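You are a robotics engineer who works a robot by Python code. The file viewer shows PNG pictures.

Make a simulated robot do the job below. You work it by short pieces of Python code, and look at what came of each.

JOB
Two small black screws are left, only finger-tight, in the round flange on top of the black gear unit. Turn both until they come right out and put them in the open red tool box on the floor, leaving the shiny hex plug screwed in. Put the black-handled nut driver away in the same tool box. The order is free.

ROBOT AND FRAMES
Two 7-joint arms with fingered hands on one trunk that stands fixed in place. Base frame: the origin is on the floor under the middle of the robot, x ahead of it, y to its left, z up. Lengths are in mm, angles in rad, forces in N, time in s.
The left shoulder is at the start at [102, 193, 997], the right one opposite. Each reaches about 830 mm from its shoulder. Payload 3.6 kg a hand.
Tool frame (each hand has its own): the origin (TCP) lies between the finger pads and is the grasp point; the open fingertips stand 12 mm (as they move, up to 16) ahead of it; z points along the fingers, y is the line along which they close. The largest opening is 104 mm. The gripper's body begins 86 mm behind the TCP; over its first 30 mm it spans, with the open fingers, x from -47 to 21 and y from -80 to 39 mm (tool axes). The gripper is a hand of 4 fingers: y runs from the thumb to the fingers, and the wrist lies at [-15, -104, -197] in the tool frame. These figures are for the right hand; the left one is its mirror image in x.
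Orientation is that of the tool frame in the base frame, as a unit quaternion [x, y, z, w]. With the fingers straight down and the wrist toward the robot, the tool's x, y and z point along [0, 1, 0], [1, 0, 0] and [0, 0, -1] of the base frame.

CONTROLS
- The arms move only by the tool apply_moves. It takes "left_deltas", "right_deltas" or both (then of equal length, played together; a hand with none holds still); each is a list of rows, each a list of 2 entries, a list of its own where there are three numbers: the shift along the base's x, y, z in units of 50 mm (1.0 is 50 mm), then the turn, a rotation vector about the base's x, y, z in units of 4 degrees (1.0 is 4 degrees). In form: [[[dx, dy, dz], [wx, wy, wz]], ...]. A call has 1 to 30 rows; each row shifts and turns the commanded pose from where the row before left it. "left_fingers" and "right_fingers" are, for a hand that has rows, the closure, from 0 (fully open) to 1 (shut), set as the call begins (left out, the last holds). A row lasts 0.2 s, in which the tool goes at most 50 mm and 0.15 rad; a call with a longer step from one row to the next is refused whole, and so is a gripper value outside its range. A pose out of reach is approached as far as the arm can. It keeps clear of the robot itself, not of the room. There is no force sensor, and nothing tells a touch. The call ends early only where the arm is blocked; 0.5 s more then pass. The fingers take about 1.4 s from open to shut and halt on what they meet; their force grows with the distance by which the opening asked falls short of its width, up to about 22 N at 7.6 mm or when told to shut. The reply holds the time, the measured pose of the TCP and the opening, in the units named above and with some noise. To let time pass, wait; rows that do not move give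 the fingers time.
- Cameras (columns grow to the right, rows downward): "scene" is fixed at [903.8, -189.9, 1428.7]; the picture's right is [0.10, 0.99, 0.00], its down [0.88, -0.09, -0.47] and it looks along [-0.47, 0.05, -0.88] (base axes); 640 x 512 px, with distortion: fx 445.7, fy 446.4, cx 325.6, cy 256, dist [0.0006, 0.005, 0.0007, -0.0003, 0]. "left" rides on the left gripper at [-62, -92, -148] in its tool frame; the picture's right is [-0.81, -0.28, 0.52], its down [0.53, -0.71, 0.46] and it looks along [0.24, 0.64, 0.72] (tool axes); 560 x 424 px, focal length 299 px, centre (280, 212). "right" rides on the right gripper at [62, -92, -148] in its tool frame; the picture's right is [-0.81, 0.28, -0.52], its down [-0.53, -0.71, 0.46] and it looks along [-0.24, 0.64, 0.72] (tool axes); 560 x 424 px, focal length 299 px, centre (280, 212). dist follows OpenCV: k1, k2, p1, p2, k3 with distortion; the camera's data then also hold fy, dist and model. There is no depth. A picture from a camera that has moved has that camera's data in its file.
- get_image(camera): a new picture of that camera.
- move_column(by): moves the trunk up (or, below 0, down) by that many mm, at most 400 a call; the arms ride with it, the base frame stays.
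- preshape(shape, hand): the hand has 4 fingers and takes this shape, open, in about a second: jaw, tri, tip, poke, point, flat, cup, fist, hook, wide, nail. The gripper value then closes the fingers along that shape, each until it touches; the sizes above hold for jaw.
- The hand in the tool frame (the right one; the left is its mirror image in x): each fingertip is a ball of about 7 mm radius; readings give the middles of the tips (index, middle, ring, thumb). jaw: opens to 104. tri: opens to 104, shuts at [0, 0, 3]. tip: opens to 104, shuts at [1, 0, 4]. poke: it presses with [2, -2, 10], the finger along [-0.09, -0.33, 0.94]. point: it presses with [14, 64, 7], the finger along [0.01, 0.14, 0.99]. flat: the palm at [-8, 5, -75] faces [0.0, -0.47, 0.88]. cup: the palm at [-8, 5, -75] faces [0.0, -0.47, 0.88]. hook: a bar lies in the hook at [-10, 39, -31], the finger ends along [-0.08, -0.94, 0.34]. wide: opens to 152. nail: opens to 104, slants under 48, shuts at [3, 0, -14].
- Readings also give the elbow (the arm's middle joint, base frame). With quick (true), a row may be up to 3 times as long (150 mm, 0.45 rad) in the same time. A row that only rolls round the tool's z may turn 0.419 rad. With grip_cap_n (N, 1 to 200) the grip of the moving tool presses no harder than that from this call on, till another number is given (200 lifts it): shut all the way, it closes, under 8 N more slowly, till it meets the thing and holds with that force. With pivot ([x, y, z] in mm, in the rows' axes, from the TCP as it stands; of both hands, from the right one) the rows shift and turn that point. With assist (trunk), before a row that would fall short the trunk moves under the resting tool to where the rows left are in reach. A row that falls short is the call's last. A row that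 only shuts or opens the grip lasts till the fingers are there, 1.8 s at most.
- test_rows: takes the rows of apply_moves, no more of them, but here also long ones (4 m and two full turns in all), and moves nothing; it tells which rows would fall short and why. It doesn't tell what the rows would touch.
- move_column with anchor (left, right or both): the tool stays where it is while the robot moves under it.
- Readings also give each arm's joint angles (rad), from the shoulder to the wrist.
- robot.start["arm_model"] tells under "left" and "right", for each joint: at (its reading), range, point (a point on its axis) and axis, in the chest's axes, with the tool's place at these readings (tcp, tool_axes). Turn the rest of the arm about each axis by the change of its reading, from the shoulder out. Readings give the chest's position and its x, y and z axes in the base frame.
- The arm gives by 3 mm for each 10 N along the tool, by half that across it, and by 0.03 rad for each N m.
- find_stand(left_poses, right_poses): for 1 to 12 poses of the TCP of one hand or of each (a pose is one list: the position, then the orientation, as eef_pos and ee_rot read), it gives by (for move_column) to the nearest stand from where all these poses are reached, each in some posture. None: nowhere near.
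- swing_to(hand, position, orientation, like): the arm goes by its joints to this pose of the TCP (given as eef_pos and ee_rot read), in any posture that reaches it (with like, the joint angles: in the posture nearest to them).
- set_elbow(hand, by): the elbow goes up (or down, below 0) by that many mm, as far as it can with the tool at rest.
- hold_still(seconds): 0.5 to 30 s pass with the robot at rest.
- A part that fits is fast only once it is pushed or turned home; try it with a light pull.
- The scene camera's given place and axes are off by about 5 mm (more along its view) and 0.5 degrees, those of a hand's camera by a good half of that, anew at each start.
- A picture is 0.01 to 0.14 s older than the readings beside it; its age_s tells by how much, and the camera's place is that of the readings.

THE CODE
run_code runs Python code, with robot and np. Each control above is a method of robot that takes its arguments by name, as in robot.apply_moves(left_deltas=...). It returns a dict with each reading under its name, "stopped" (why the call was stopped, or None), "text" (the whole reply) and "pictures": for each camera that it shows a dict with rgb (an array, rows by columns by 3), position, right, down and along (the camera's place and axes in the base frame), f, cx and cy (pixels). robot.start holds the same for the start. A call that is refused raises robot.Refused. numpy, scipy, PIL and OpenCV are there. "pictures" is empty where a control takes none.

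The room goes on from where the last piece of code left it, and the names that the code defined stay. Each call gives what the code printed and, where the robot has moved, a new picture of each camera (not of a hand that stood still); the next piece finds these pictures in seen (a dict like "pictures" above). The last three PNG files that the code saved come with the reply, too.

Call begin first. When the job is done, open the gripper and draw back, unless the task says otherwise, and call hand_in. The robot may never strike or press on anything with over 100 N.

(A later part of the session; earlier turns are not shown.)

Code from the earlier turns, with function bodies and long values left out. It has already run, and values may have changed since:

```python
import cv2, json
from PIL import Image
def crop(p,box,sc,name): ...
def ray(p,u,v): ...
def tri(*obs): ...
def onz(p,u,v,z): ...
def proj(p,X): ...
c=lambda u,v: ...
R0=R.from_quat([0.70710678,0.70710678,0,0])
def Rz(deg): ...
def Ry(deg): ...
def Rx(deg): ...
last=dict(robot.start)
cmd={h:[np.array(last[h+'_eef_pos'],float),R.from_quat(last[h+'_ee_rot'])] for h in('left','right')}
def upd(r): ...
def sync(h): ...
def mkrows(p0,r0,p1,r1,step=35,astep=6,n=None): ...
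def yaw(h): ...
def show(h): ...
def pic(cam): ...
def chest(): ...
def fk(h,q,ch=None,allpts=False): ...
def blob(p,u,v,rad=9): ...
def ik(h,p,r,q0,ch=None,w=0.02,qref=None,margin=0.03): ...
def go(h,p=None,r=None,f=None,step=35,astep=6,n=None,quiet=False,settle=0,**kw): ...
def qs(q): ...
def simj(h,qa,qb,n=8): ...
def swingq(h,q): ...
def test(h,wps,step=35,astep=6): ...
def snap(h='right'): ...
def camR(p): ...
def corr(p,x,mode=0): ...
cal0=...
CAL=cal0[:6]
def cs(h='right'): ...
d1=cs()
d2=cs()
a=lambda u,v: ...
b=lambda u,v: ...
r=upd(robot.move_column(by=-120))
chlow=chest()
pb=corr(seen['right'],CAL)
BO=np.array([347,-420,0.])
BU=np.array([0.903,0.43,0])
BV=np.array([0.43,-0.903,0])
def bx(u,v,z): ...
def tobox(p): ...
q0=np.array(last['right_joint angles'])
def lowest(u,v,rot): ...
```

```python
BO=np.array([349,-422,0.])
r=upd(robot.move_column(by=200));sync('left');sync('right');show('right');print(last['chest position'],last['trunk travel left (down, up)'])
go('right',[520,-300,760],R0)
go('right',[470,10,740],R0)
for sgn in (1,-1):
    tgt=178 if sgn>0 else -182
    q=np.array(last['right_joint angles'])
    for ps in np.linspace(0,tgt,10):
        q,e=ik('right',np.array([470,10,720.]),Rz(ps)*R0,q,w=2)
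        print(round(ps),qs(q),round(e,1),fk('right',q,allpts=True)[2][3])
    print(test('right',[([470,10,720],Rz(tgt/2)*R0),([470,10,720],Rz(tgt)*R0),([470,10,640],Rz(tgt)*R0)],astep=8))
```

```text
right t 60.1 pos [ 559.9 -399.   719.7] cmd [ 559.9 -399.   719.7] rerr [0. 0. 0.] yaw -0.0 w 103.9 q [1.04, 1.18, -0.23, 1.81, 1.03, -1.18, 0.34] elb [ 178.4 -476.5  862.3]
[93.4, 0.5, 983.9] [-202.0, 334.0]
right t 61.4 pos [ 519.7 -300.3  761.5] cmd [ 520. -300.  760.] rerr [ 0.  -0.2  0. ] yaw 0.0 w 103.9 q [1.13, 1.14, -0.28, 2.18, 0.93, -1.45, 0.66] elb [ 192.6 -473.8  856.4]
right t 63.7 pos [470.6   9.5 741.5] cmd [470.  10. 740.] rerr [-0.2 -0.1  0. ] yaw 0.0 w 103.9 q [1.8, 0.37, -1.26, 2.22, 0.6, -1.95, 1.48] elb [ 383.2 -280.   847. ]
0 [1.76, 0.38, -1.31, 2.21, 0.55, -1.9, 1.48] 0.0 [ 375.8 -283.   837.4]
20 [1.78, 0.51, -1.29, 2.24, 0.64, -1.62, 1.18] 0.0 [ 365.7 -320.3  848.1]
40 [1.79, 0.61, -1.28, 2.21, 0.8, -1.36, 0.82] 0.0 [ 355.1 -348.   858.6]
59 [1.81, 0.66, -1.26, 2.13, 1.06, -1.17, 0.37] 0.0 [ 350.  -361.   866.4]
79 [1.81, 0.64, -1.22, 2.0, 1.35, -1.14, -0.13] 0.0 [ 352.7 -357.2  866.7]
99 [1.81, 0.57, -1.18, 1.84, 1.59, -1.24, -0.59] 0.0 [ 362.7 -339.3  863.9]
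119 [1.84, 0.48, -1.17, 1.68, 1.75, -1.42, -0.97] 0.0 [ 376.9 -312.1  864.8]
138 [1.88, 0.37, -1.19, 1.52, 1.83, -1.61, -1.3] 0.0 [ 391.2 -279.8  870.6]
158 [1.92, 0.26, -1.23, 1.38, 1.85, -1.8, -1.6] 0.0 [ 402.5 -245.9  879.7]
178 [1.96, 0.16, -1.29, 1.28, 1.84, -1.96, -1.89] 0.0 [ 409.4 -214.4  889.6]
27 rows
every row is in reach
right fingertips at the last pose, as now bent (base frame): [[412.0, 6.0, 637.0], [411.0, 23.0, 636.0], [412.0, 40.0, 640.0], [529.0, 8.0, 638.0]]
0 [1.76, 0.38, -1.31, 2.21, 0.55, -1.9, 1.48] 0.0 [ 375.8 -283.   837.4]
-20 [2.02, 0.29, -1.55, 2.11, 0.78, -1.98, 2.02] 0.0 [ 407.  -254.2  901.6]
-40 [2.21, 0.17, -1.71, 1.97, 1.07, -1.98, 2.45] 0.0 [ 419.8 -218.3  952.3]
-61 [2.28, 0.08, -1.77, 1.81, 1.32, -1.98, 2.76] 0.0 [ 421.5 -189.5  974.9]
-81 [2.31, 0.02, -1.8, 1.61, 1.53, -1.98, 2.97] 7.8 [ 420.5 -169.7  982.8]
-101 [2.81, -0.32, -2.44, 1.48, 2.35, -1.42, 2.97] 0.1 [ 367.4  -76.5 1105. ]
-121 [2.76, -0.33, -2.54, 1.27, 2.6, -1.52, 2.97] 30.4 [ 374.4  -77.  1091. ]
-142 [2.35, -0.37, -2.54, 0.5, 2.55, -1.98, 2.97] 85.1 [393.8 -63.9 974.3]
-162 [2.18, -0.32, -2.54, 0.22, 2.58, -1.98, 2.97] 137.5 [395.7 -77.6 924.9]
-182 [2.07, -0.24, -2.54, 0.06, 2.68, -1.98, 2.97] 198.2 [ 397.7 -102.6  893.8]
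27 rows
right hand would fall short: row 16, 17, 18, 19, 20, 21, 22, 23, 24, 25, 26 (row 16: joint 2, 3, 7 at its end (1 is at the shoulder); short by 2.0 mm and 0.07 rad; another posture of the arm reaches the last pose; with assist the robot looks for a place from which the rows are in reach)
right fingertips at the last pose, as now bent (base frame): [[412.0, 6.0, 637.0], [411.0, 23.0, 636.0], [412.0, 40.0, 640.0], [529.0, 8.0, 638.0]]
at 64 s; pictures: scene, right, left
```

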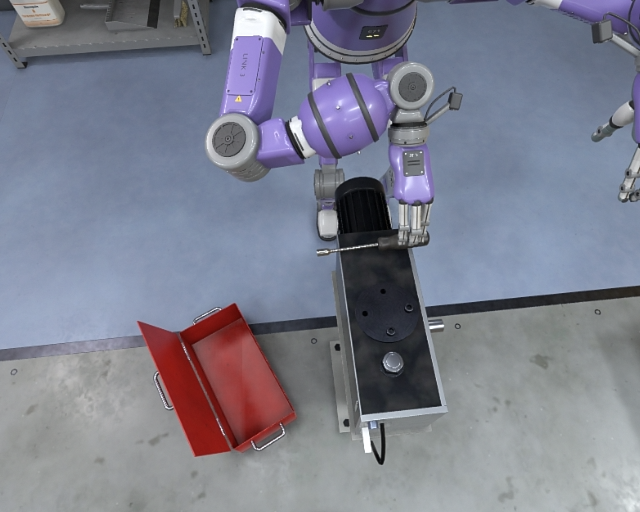

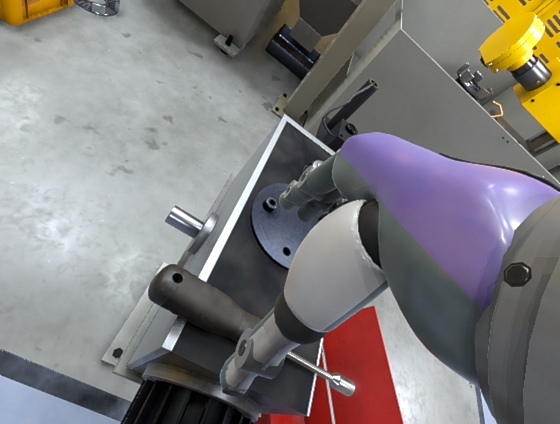

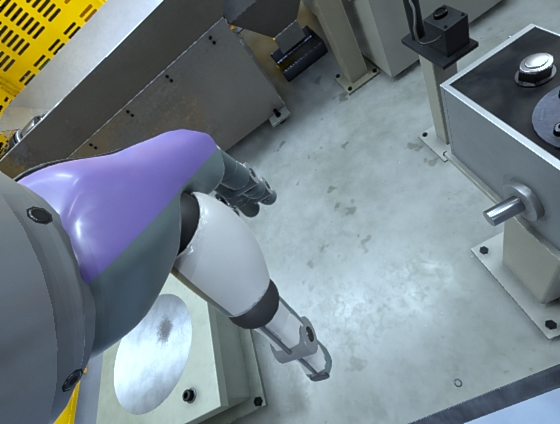

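```python
go('right',[470.3,8,720],Rz(89)*R0,f=0.35)
go('right',[470.3,8,700],Rz(178)*R0)
d3=cs()
print(last['right_fingertips'])
im=cv2.resize(d3['rgb'],None,fx=2,fy=2,interpolation=cv2.INTER_CUBIC)
for X in [(472.3,50.6,653.2),(468.3,-40.3,633.4),(470.3,8,635.5),(464,-160,626)]:
    u,v=proj(d3,X); cv2.drawMarker(im,(int(2*u+.5),int(2*v+.5)),(255,0,0),cv2.MARKER_CROSS,10,1)
for t in d3['tips']:
    u,v=proj(d3,d3['tcp']+d3['rot'].apply(t)); cv2.drawMarker(im,(int(2*u+.5),int(2*v+.5)),(0,255,0),cv2.MARKER_CROSS,10,1)
Image.fromarray(im).save('a.png')
```

```text
right t 67.2 pos [469.7   8.1 721.3] cmd [470.3   8.  720. ] rerr [-0.2 -0.2 -0.1] yaw 88.9 w 66.6 q [1.86, 0.63, -1.27, 1.93, 1.51, -1.13, -0.36] elb [ 358.6 -354.3  879.2]
right t 70.7 pos [469.3   7.4 701.4] cmd [470.3   8.  700. ] rerr [ 0.   0.  -0.1] yaw 177.9 w 66.6 q [2.04, 0.18, -1.47, 1.27, 1.94, -1.83, -1.95] elb [ 409.4 -219.8  911. ]
[[5.6, 40.0, 4.7], [-10.9, 40.9, 3.6], [-26.8, 40.8, 0.5], [0.1, -42.3, 2.6]]
at 71 s; pictures: scene, right, a.png
```

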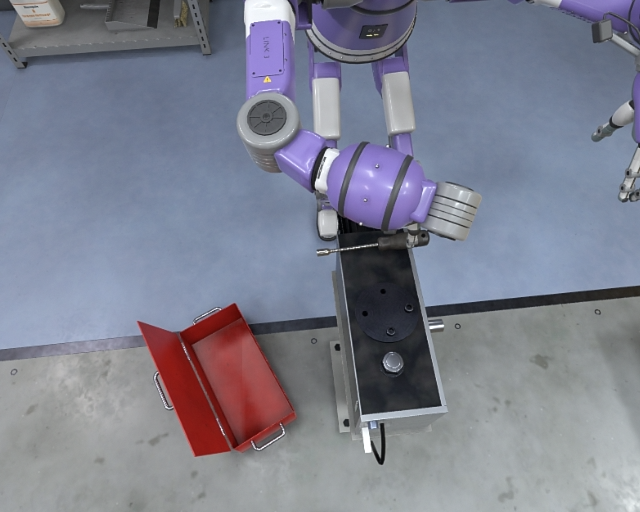

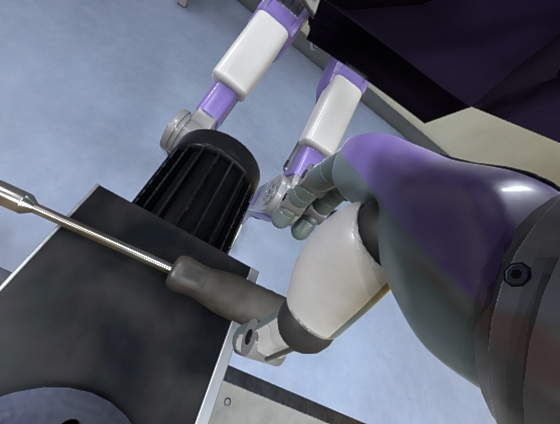

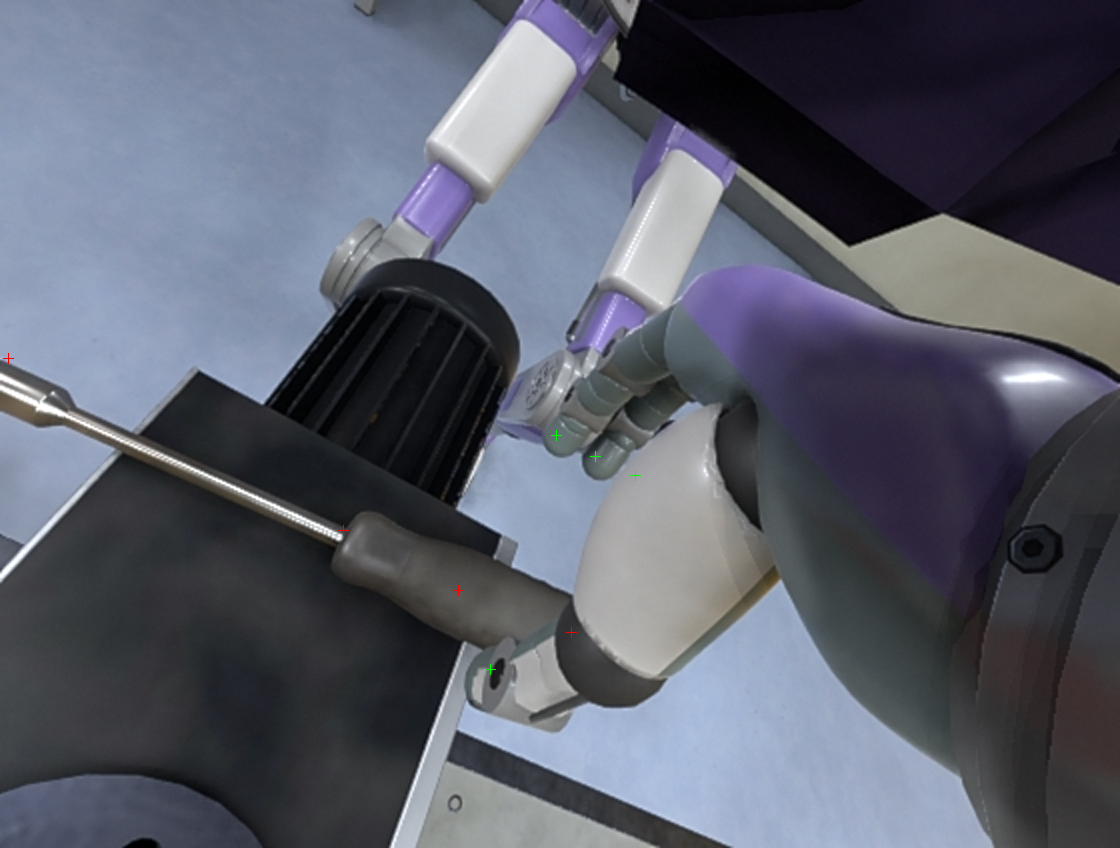

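```python
c=lambda u,v:(d3,u/2-.5,v/2-.5)
print('neck',tri(a(765,487),b(670,735),c(343,540)))
print('sock',tri(b(752,1250),c(62,411)))
print('corner',tri(b(507,1242),c(197,369)))
go('right',[471,8,660],Rz(179)*R0,step=20)
go('right',[471,8,635],Rz(179)*R0,step=10,settle=1)
p1=pic('right')
go('right',f=1.0,n=1,grip_cap_n=22)
print(last['right_fingertips'])
crop(p1,(100,130,400,424),3,'a.png')
```

```text
neck (array([469.5, -39.7, 629.6]), array([1.5, 0.6, 0.9]))
sock (array([ 470. , -137.9,  622.2]), array([1.1, 1.1]))
corner (array([ 430.3, -119.2,  618.3]), array([0.7, 0.7]))
right t 72.2 pos [471.    7.6 661.8] cmd [471.   8. 660.] rerr [ 0.   0.2 -0.1] yaw 178.9 w 66.6 q [1.97, 0.16, -1.5, 1.21, 1.87, -1.8, -2.03] elb [ 409.8 -213.1  889.3]
right t 73.2 pos [470.7   8.4 636.4] cmd [471.   8. 635.] rerr [ 0.   0.  -0.1] yaw 178.9 w 66.6 q [1.95, 0.15, -1.54, 1.17, 1.86, -1.76, -2.07] elb [ 405.2 -208.4  879.4]
right t 75.5 pos [470.7   8.2 636.2] cmd [471.   8. 635.] rerr [ 0.   0.  -0.1] yaw 178.9 w 23.9 q [1.95, 0.15, -1.54, 1.17, 1.86, -1.76, -2.07] elb [ 405.2 -208.4  879.4]
[[4.7, 18.1, 3.7], [-11.4, 18.6, 4.8], [-28.8, 16.3, -0.6], [1.2, -23.4, 3.2]]
at 76 s; pictures: scene, right, a.png
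```

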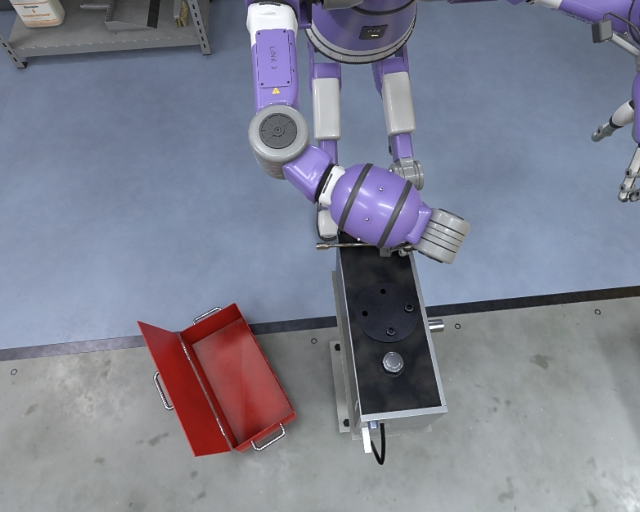

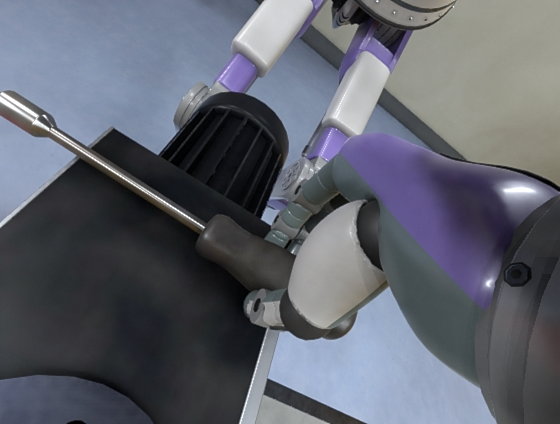

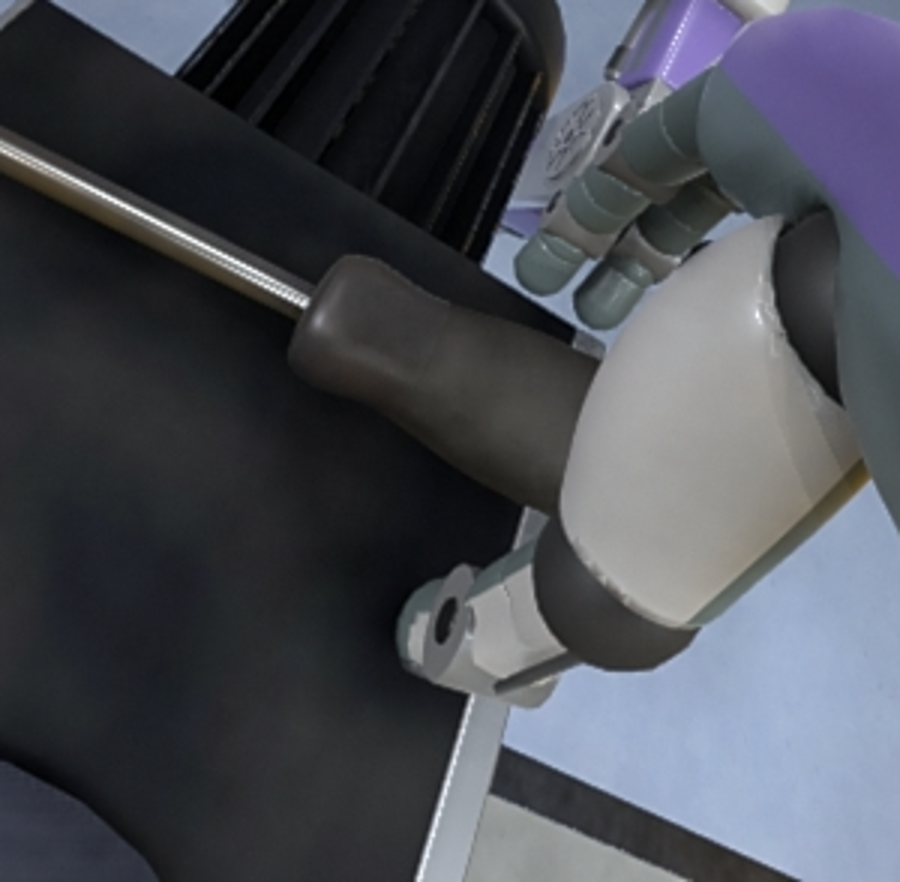

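```python
g0=seen['right']
go('right',[471,8,650],step=5,settle=2)
g1=pic('right');print(last['right_fingertips'])
Image.fromarray(cv2.resize(np.hstack([g0['rgb'][60:380,0:380],g1['rgb'][60:380,0:380]]),None,fx=2,fy=2,interpolation=cv2.INTER_CUBIC)).save('a.png')
```

```text
right t 76.7 pos [471.8   8.5 651.5] cmd [471.   8. 650.] rerr [ 0.2 -0.  -0.2] yaw 178.8 w 21.3 q [1.97, 0.16, -1.52, 1.2, 1.87, -1.78, -2.04] elb [ 408.4 -213.2  884.6]
[[4.7, 18.1, 3.7], [-12.4, 18.5, 3.8], [-28.8, 16.3, -0.6], [1.2, -23.4, 3.2]]
at 77 s; pictures: scene, right, a.png
```

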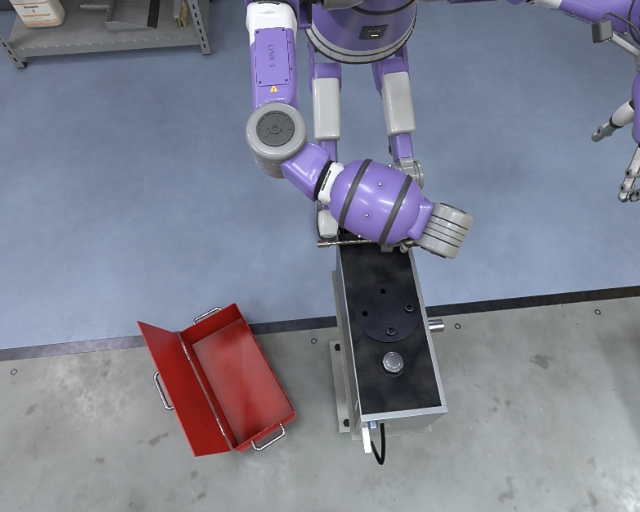

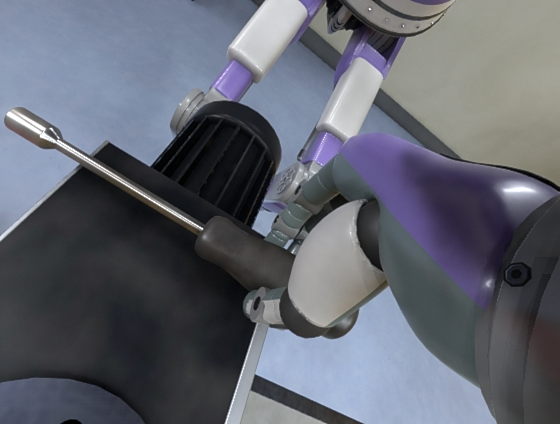

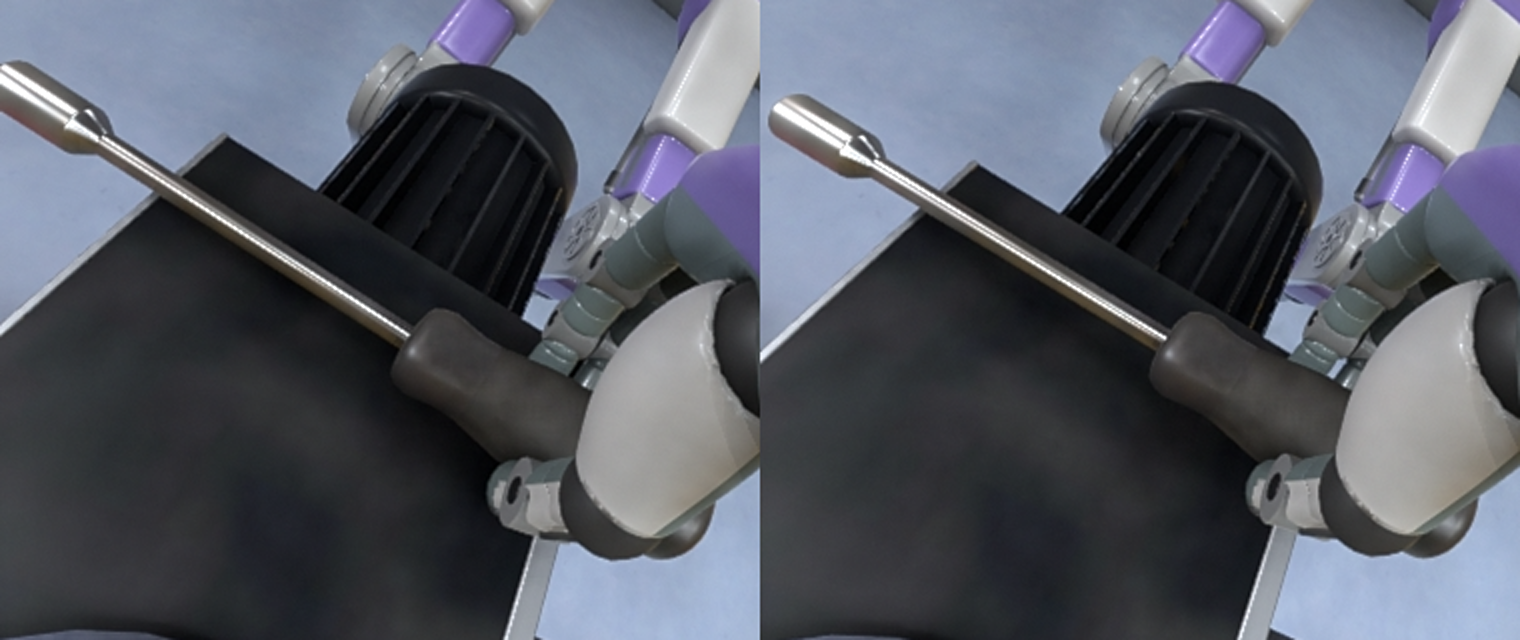

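```python
go('right',[471,8,665],step=5,settle=2)
g2=pic('right');print(last['right_fingertips'])
Image.fromarray(cv2.resize(np.hstack([g1['rgb'][60:380,0:380],g2['rgb'][60:380,0:380]]),None,fx=2,fy=2,interpolation=cv2.INTER_CUBIC)).save('a.png')
```

```text
right t 77.8 pos [468.6   8.4 666.4] cmd [471.   8. 665.] rerr [ 0.   0.  -0.1] yaw 178.9 w 21.9 q [1.99, 0.17, -1.5, 1.23, 1.89, -1.8, -2.01] elb [ 409.5 -215.3  891.6]
[[4.7, 18.1, 3.7], [-12.4, 18.5, 3.8], [-27.8, 17.3, 0.1], [-0.5, -23.8, 3.2]]
at 78 s; pictures: scene, right, a.png
```

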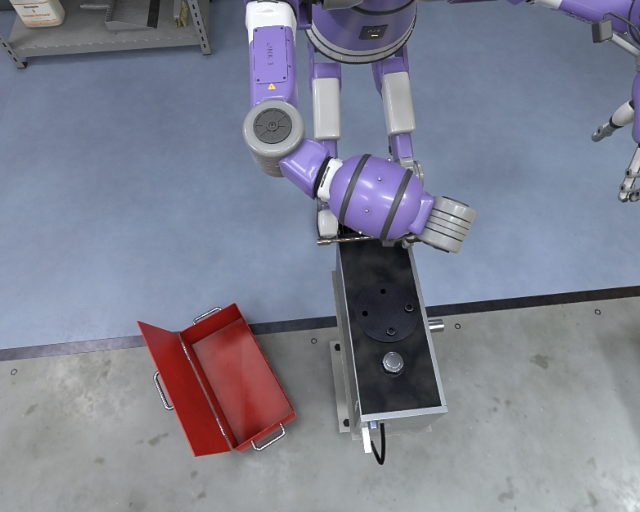

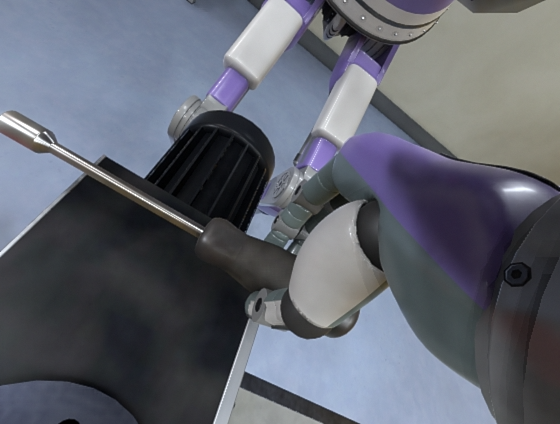

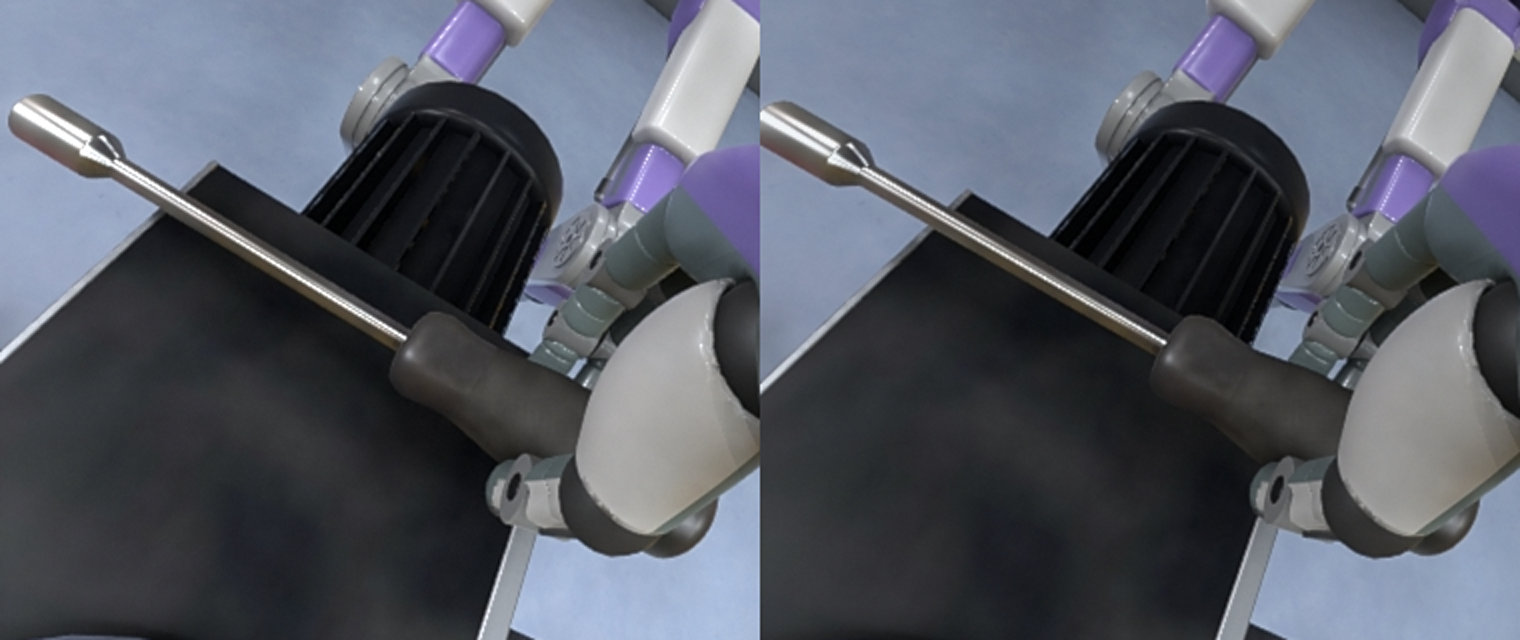

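```python
upd(robot.hold_still(seconds=6))
g3=pic('right');print(last['right_fingertips'],last['right_grip_width'],last['right_eef_pos'])
Image.fromarray(cv2.resize(np.hstack([g2['rgb'][60:380,0:380],g3['rgb'][60:380,0:380]]),None,fx=2,fy=2,interpolation=cv2.INTER_CUBIC)).save('a.png')
sc=pic('scene')
print(tri((sc,319,242),(corr(g3,CAL),3,120)))
```

```text
[[4.7, 18.1, 3.7], [-11.3, 18.1, 3.9], [-27.6, 16.9, 1.1], [-0.9, -23.5, 3.4]] 22.0 [468.5, 8.5, 666.2]
(array([ 458. , -156.8,  645.7]), array([3., 3.]))
at 84 s; pictures: scene, a.png
```

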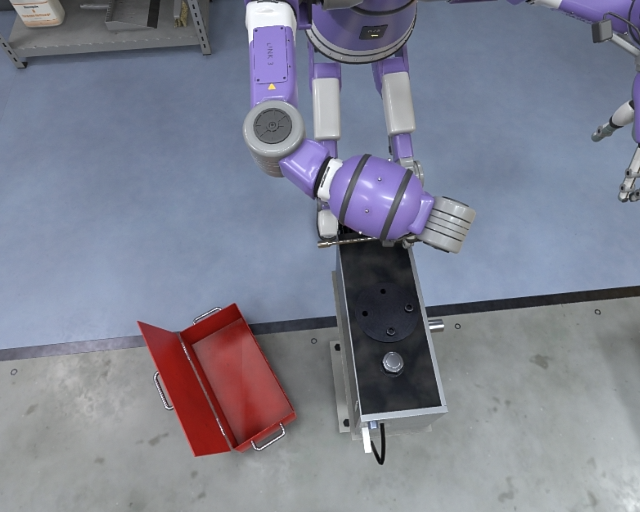

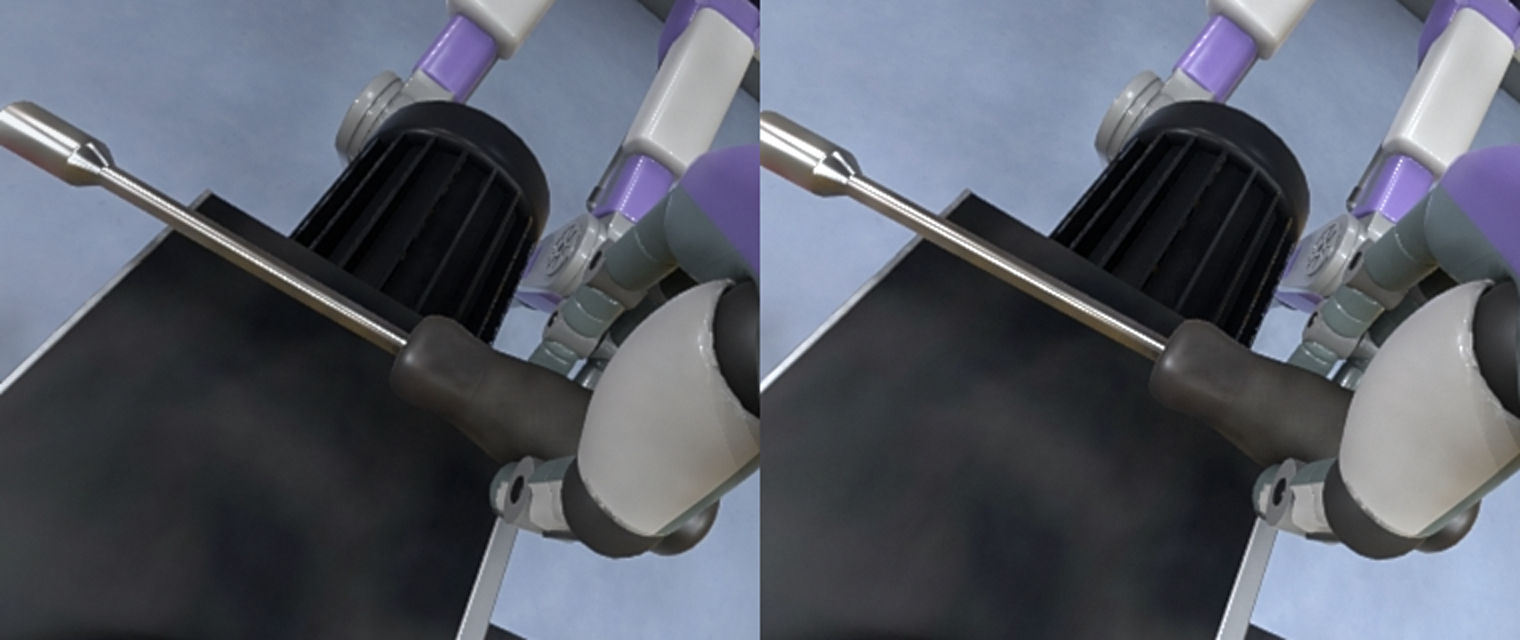

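```python
go('right',[471,8,710],step=15)
go('right',[490,-130,720],Rz(100)*R0,step=25,astep=6);print(last['right_fingertips'])
go('right',[500,-330,700],Rz(20)*R0,step=25,astep=6);print(last['right_fingertips'])
go('right',bx(100,88,620),Rz(-62)*R0,step=25,astep=6);print(last['right_fingertips'])
```

```text
right t 84.9 pos [469.8  10.4 711.3] cmd [471.   8. 710.] rerr [ 0.2 -0.  -0.2] yaw 178.8 w 22.0 q [2.09, 0.18, -1.51, 1.27, 1.99, -1.82, -1.97] elb [ 413.5 -219.2  923.2]
right t 88.2 pos [ 487.6 -130.3  720.3] cmd [ 490. -130.  720.] rerr [ 0.1 -0.3 -0.2] yaw 99.8 w 22.0 q [2.05, 0.95, -1.46, 1.81, 1.97, -1.15, -1.01] elb [ 311.8 -427.8  928.3]
[[4.7, 18.1, 3.7], [-11.3, 18.1, 3.9], [-27.6, 17.2, 0.7], [0.3, -23.5, 2.5]]
right t 91.4 pos [ 499.  -329.8  702.8] cmd [ 500. -330.  700.] rerr [-0.1 -0.1  0.1] yaw 20.1 w 21.7 q [1.91, 1.52, -1.45, 2.06, 1.26, -0.75, 0.29] elb [ 150.5 -505.5  958.4]
[[4.7, 18.1, 3.7], [-12.3, 17.7, 4.4], [-27.9, 16.0, 0.2], [0.3, -23.5, 2.5]]
right t 94.7 pos [ 476.7 -459.3  621.5] cmd [ 477.1 -458.5  620. ] rerr [0.2 0.3 0. ] yaw -62.0 w 20.8 q [1.83, 1.4, -1.61, 1.94, 0.66, -1.31, 1.89] elb [ 180.4 -495.1  940. ]
[[6.1, 18.2, 3.8], [-10.7, 18.0, 3.8], [-27.4, 17.4, 0.1], [-0.7, -21.7, 3.1]]
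at 95 s; pictures: scene, right
```

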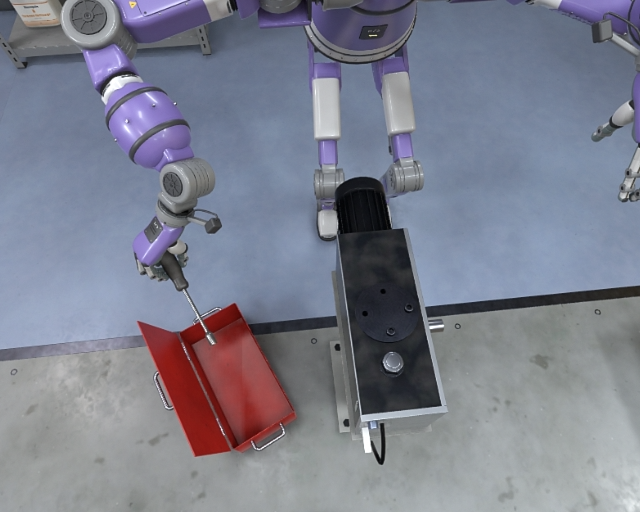

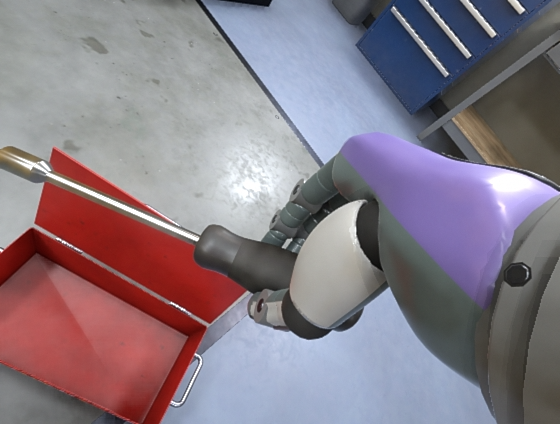

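```python
pr=corr(seen['right'],CAL)
print('near rim',[tobox(onz(pr,*uv,125)) for uv in [(207,327),(34,229)]])
r=upd(robot.move_column(by=float(last['trunk travel left (down, up)'][0])));sync('left');print(r['stopped'],last['trunk travel left (down, up)'])
cmd['right'][0]=np.array(last['right_eef_pos'])
go('right',bx(95,90,190),Rz(-64)*R0,step=30);print(last['right_fingertips'])
print(test('right',[(bx(90,88,120),Rz(-64)*R0),(bx(85,88,40),Rz(-64)*R0)],step=10))
pr=corr(pic('right'),CAL);sc=pic('scene');crop(sc,(120,200,320,470),4,'a.png')
```

```text
near rim [array([  2.6, 190.4, 125. ]), array([376.4, 190.8, 125. ])]
None [0.0, 536.0]
right t 99.7 pos [ 472.7 -463.8  186.8] cmd [ 473.5 -462.4  190. ] rerr [-0.   0.1  0.1] yaw -63.9 w 21.0 q [1.0, 0.97, -0.94, 1.39, 0.15, -1.0, 2.01] elb [ 213.2 -436.   581.7]
[[7.8, 17.9, 4.9], [-10.7, 18.0, 3.8], [-27.4, 17.4, 0.1], [0.2, -22.4, 2.7]]
17 rows
right hand would fall short: row 16, 17 (row 16: the arm is stretched; short by 9.0 mm and 0.0 rad; no clear posture reaches the last pose from here; with assist the robot looks for a place from which the rows are in reach)
right fingertips at the last pose, as now bent (base frame): [[477.0, -478.0, 34.0], [461.0, -486.0, 34.0], [445.0, -493.0, 39.0], [454.0, -445.0, 36.0]]
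at 100 s; pictures: scene, right, left, a.png
```

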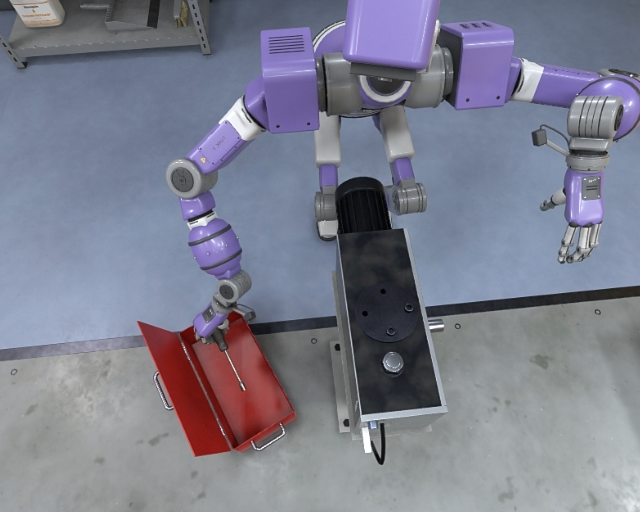

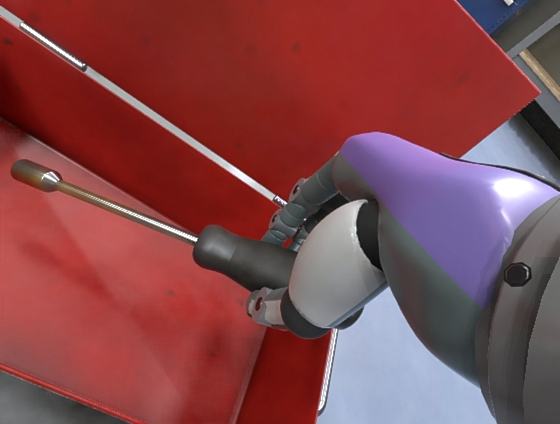

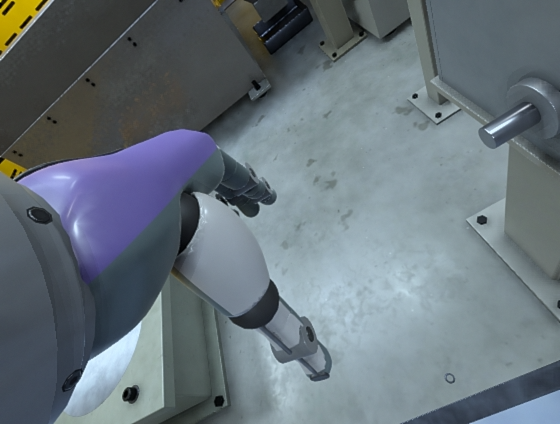

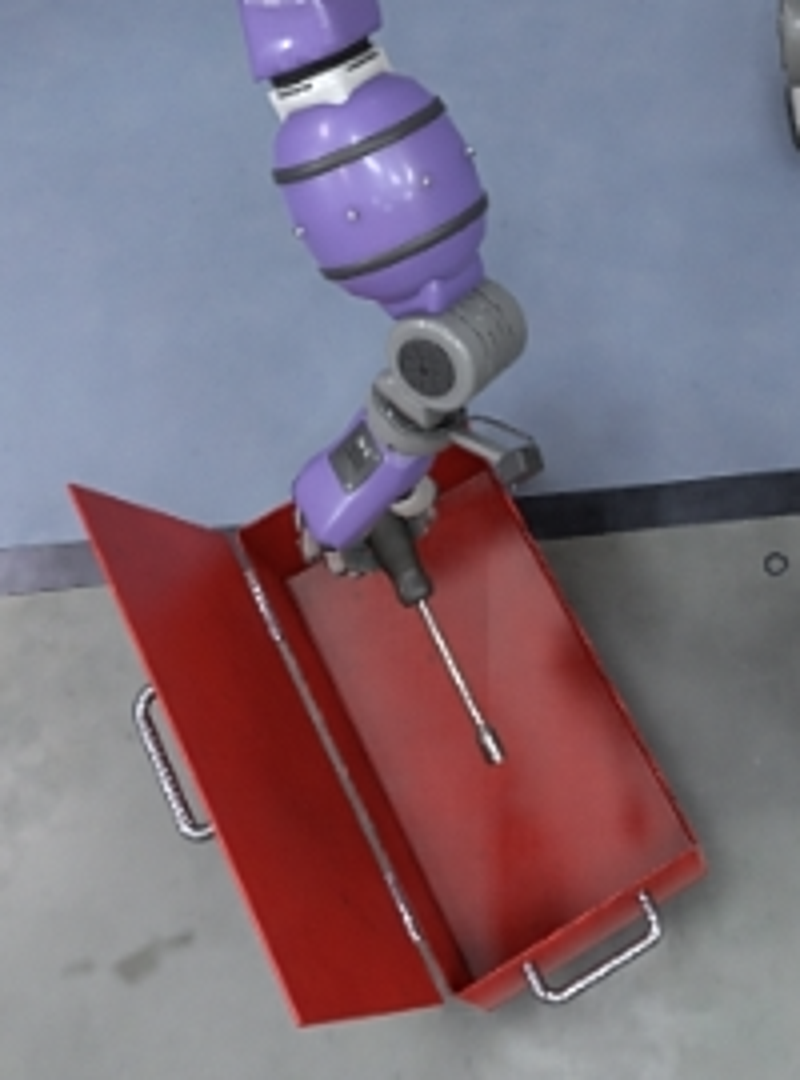

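```python
tp,e=tri((sc,120+496/4-.5,200+760/4-.5),(pr,12,168));print('tip',tobox(tp),e)
print('near rim',[tobox(onz(pr,*uv,125)) for uv in [(328,335),(316,420)]],'front rim',[tobox(onz(pr,*uv,125)) for uv in [(0,366),(120,415)]],'floor edge',[tobox(onz(pr,*uv,2)) for uv in [(265,335),(235,420),(0,122)]])
go('right',bx(92,90,120),Rz(-64)*R0,step=20)
go('right',bx(88,88,85),Rz(-64)*R0,step=10)
```

```text
tip [255.   90.4 131.6] [0.9 0.9]
near rim [array([ -0.4, 102.3, 125. ]), array([ -3.6,  39.9, 125. ])] front rim [array([186.8,   1. , 125. ]), array([123.5,   1. , 125. ])] floor edge [array([  0.3, 121.5,   2. ]), array([ 2.8, 32.5,  2. ]), array([363.7, 184. ,   2. ])]
right t 100.8 pos [ 469.  -464.6  118.1] cmd [ 470.8 -463.7  120. ] rerr [0.  0.  0.1] yaw -63.9 w 21.2 q [1.03, 0.76, -0.95, 1.02, 0.04, -0.81, 2.02] elb [ 226.6 -389.5  539.9]
right t 102.1 pos [ 465.6 -464.2   85.5] cmd [ 466.3 -463.6   85. ] rerr [0.  0.  0.1] yaw -63.9 w 21.2 q [1.07, 0.63, -0.95, 0.76, -0.03, -0.67, 2.04] elb [ 242.4 -360.1  522.1]
at 102 s; pictures: scene, right
```

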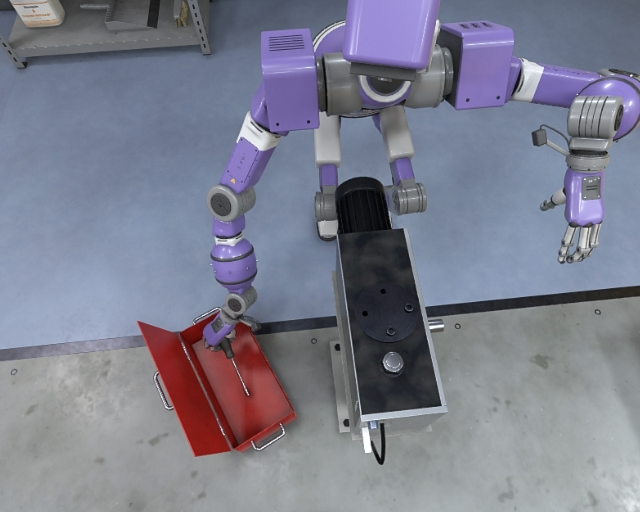

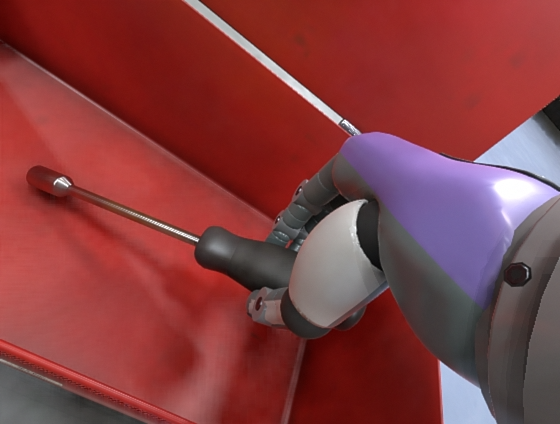

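```python
print(test('right',[(bx(78,84,50),Rz(-62)*R0)],step=5))
try: go('right',bx(78,84,50),Rz(-62)*R0,step=5)
except RuntimeError: pass
g1=pic('right')
for f in (0.74,0.68,0.62,0.56,0.5):
    go('right',f=f,n=1,quiet=True);print(last['right_grip_width'])
upd(robot.hold_still(seconds=1.0))
Image.fromarray(g1['rgb']).save('a.png')
```

```text
8 rows
right hand would fall short: row 8 (row 8: the arm is stretched; short by 4.0 mm and 0.0 rad; no clear posture reaches the last pose from here; with assist the robot looks for a place from which the rows are in reach)
right fingertips at the last pose, as now bent (base frame): [[468.0, -479.0, 45.0], [454.0, -486.0, 45.0], [438.0, -492.0, 49.0], [445.0, -446.0, 46.0]]
EXTRA ['right hand out of reach, approached as far as the arm can: row 8 (row 8: the arm is stretched; short by 5.0 mm and 0.0 rad)']
right t 104.2 pos [ 457.4 -464.5   54.2] cmd [ 455.6 -464.3   50. ] rerr [-0.   0.1 -0.2] yaw -62.2 w 20.7 q [1.22, 0.37, -1.05, 0.13, -0.17, -0.33, 2.19] elb [ 294.7 -278.1  500.5]
28.6
35.0
40.0
44.8
51.0
at 109 s; pictures: scene, right, a.png
```

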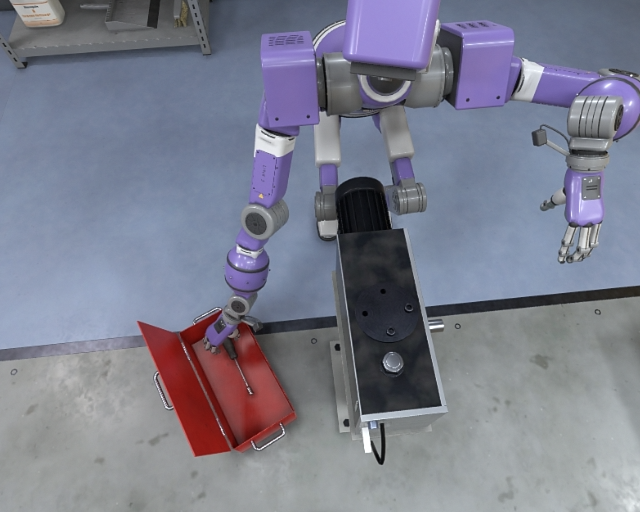

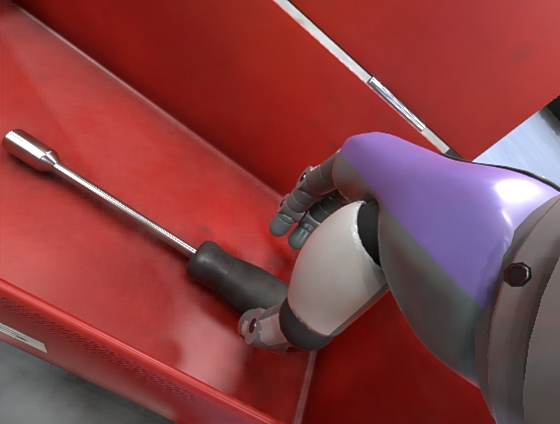

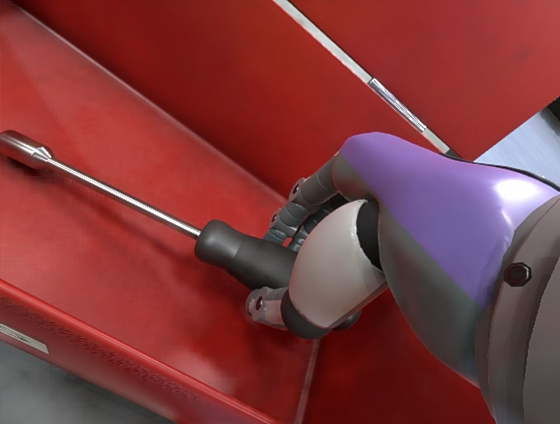

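```python
sync('right');cmd['right'][1]=Rz(-62)*R0
go('right',bx(85,88,150),step=12)
go('right',bx(95,85,400),step=35)
r=upd(robot.move_column(by=200));sync('left');cmd['right'][0]=np.array(last['right_eef_pos']);print(last['trunk travel left (down, up)'])
go('right',[540,-350,730],R0)
ims=[]
for sh in ('tri','tip'):
    upd(robot.preshape(shape=sh,hand='right'));print(sh,last['right_grip_width'],last['right_fingertips'])
    for f in (0.7,0.85,1.0):
        go('right',f=f,n=1,quiet=True);print(f,last['right_grip_width'],last['right_fingertips'])
        if f==0.85: ims.append(pic('right')['rgb'][120:400,180:430])
Image.fromarray(cv2.resize(np.hstack(ims),None,fx=3,fy=3,interpolation=cv2.INTER_CUBIC)).save('a.png')
```

```text
right t 110.9 pos [ 461.5 -465.   151.1] cmd [ 463.6 -464.9  150. ] rerr [-0.   0.1 -0.2] yaw -62.2 w 51.0 q [0.93, 0.86, -0.84, 1.24, 0.05, -0.89, 1.96] elb [ 206.8 -414.   554.1]
right t 112.9 pos [ 468.1 -458.2  398.6] cmd [ 471.3 -457.9  400. ] rerr [-0.   0.1 -0.2] yaw -62.2 w 51.0 q [0.87, 1.49, -0.62, 2.09, 0.52, -1.3, 1.97] elb [ 186.4 -502.3  730.7]
[-200.0, 336.0]
right t 118.5 pos [ 538.6 -348.8  730.3] cmd [ 540. -350.  730.] rerr [-0.2  0.1 -0.3] yaw -0.3 w 51.0 q [1.08, 1.22, -0.32, 2.01, 0.97, -1.24, 0.56] elb [ 179.2 -480.5  873.9]
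tri 103.6 [[7.4, 58.7, 3.4], [-8.8, 57.8, 3.6], [-25.9, -8.2, -49.4], [0.2, -59.2, 2.2]]
0.7 29.9 [[8.6, 19.2, 3.3], [-9.2, 19.9, 3.0], [-24.6, -6.2, -57.4], [0.5, -18.5, 1.7]]
0.85 14.2 [[9.3, 15.5, 3.6], [-9.4, 14.4, 3.9], [-25.4, -7.4, -55.4], [0.4, -14.7, 3.0]]
1.0 0.2 [[7.9, 3.9, 2.9], [-9.0, 3.1, 3.6], [-24.8, -6.7, -56.9], [-0.2, -3.6, 2.4]]
tip 95.1 [[0.8, 53.4, 4.1], [-9.1, -3.6, -47.0], [-25.2, -7.2, -55.9], [0.3, -52.2, 4.1]]
0.7 30.8 [[-0.1, 20.9, 3.5], [-9.0, -3.3, -48.7], [-24.9, -6.8, -55.7], [-0.9, -22.0, 2.5]]
0.85 16.7 [[1.0, 14.7, 3.7], [-9.3, -3.7, -47.0], [-24.9, -6.8, -55.7], [-0.3, -14.5, 2.5]]
1.0 0.0 [[1.5, 2.2, 4.1], [-9.0, -4.5, -49.1], [-25.2, -7.1, -58.6], [0.4, -5.4, 1.6]]
at 129 s; pictures: scene, right, left, a.png
```

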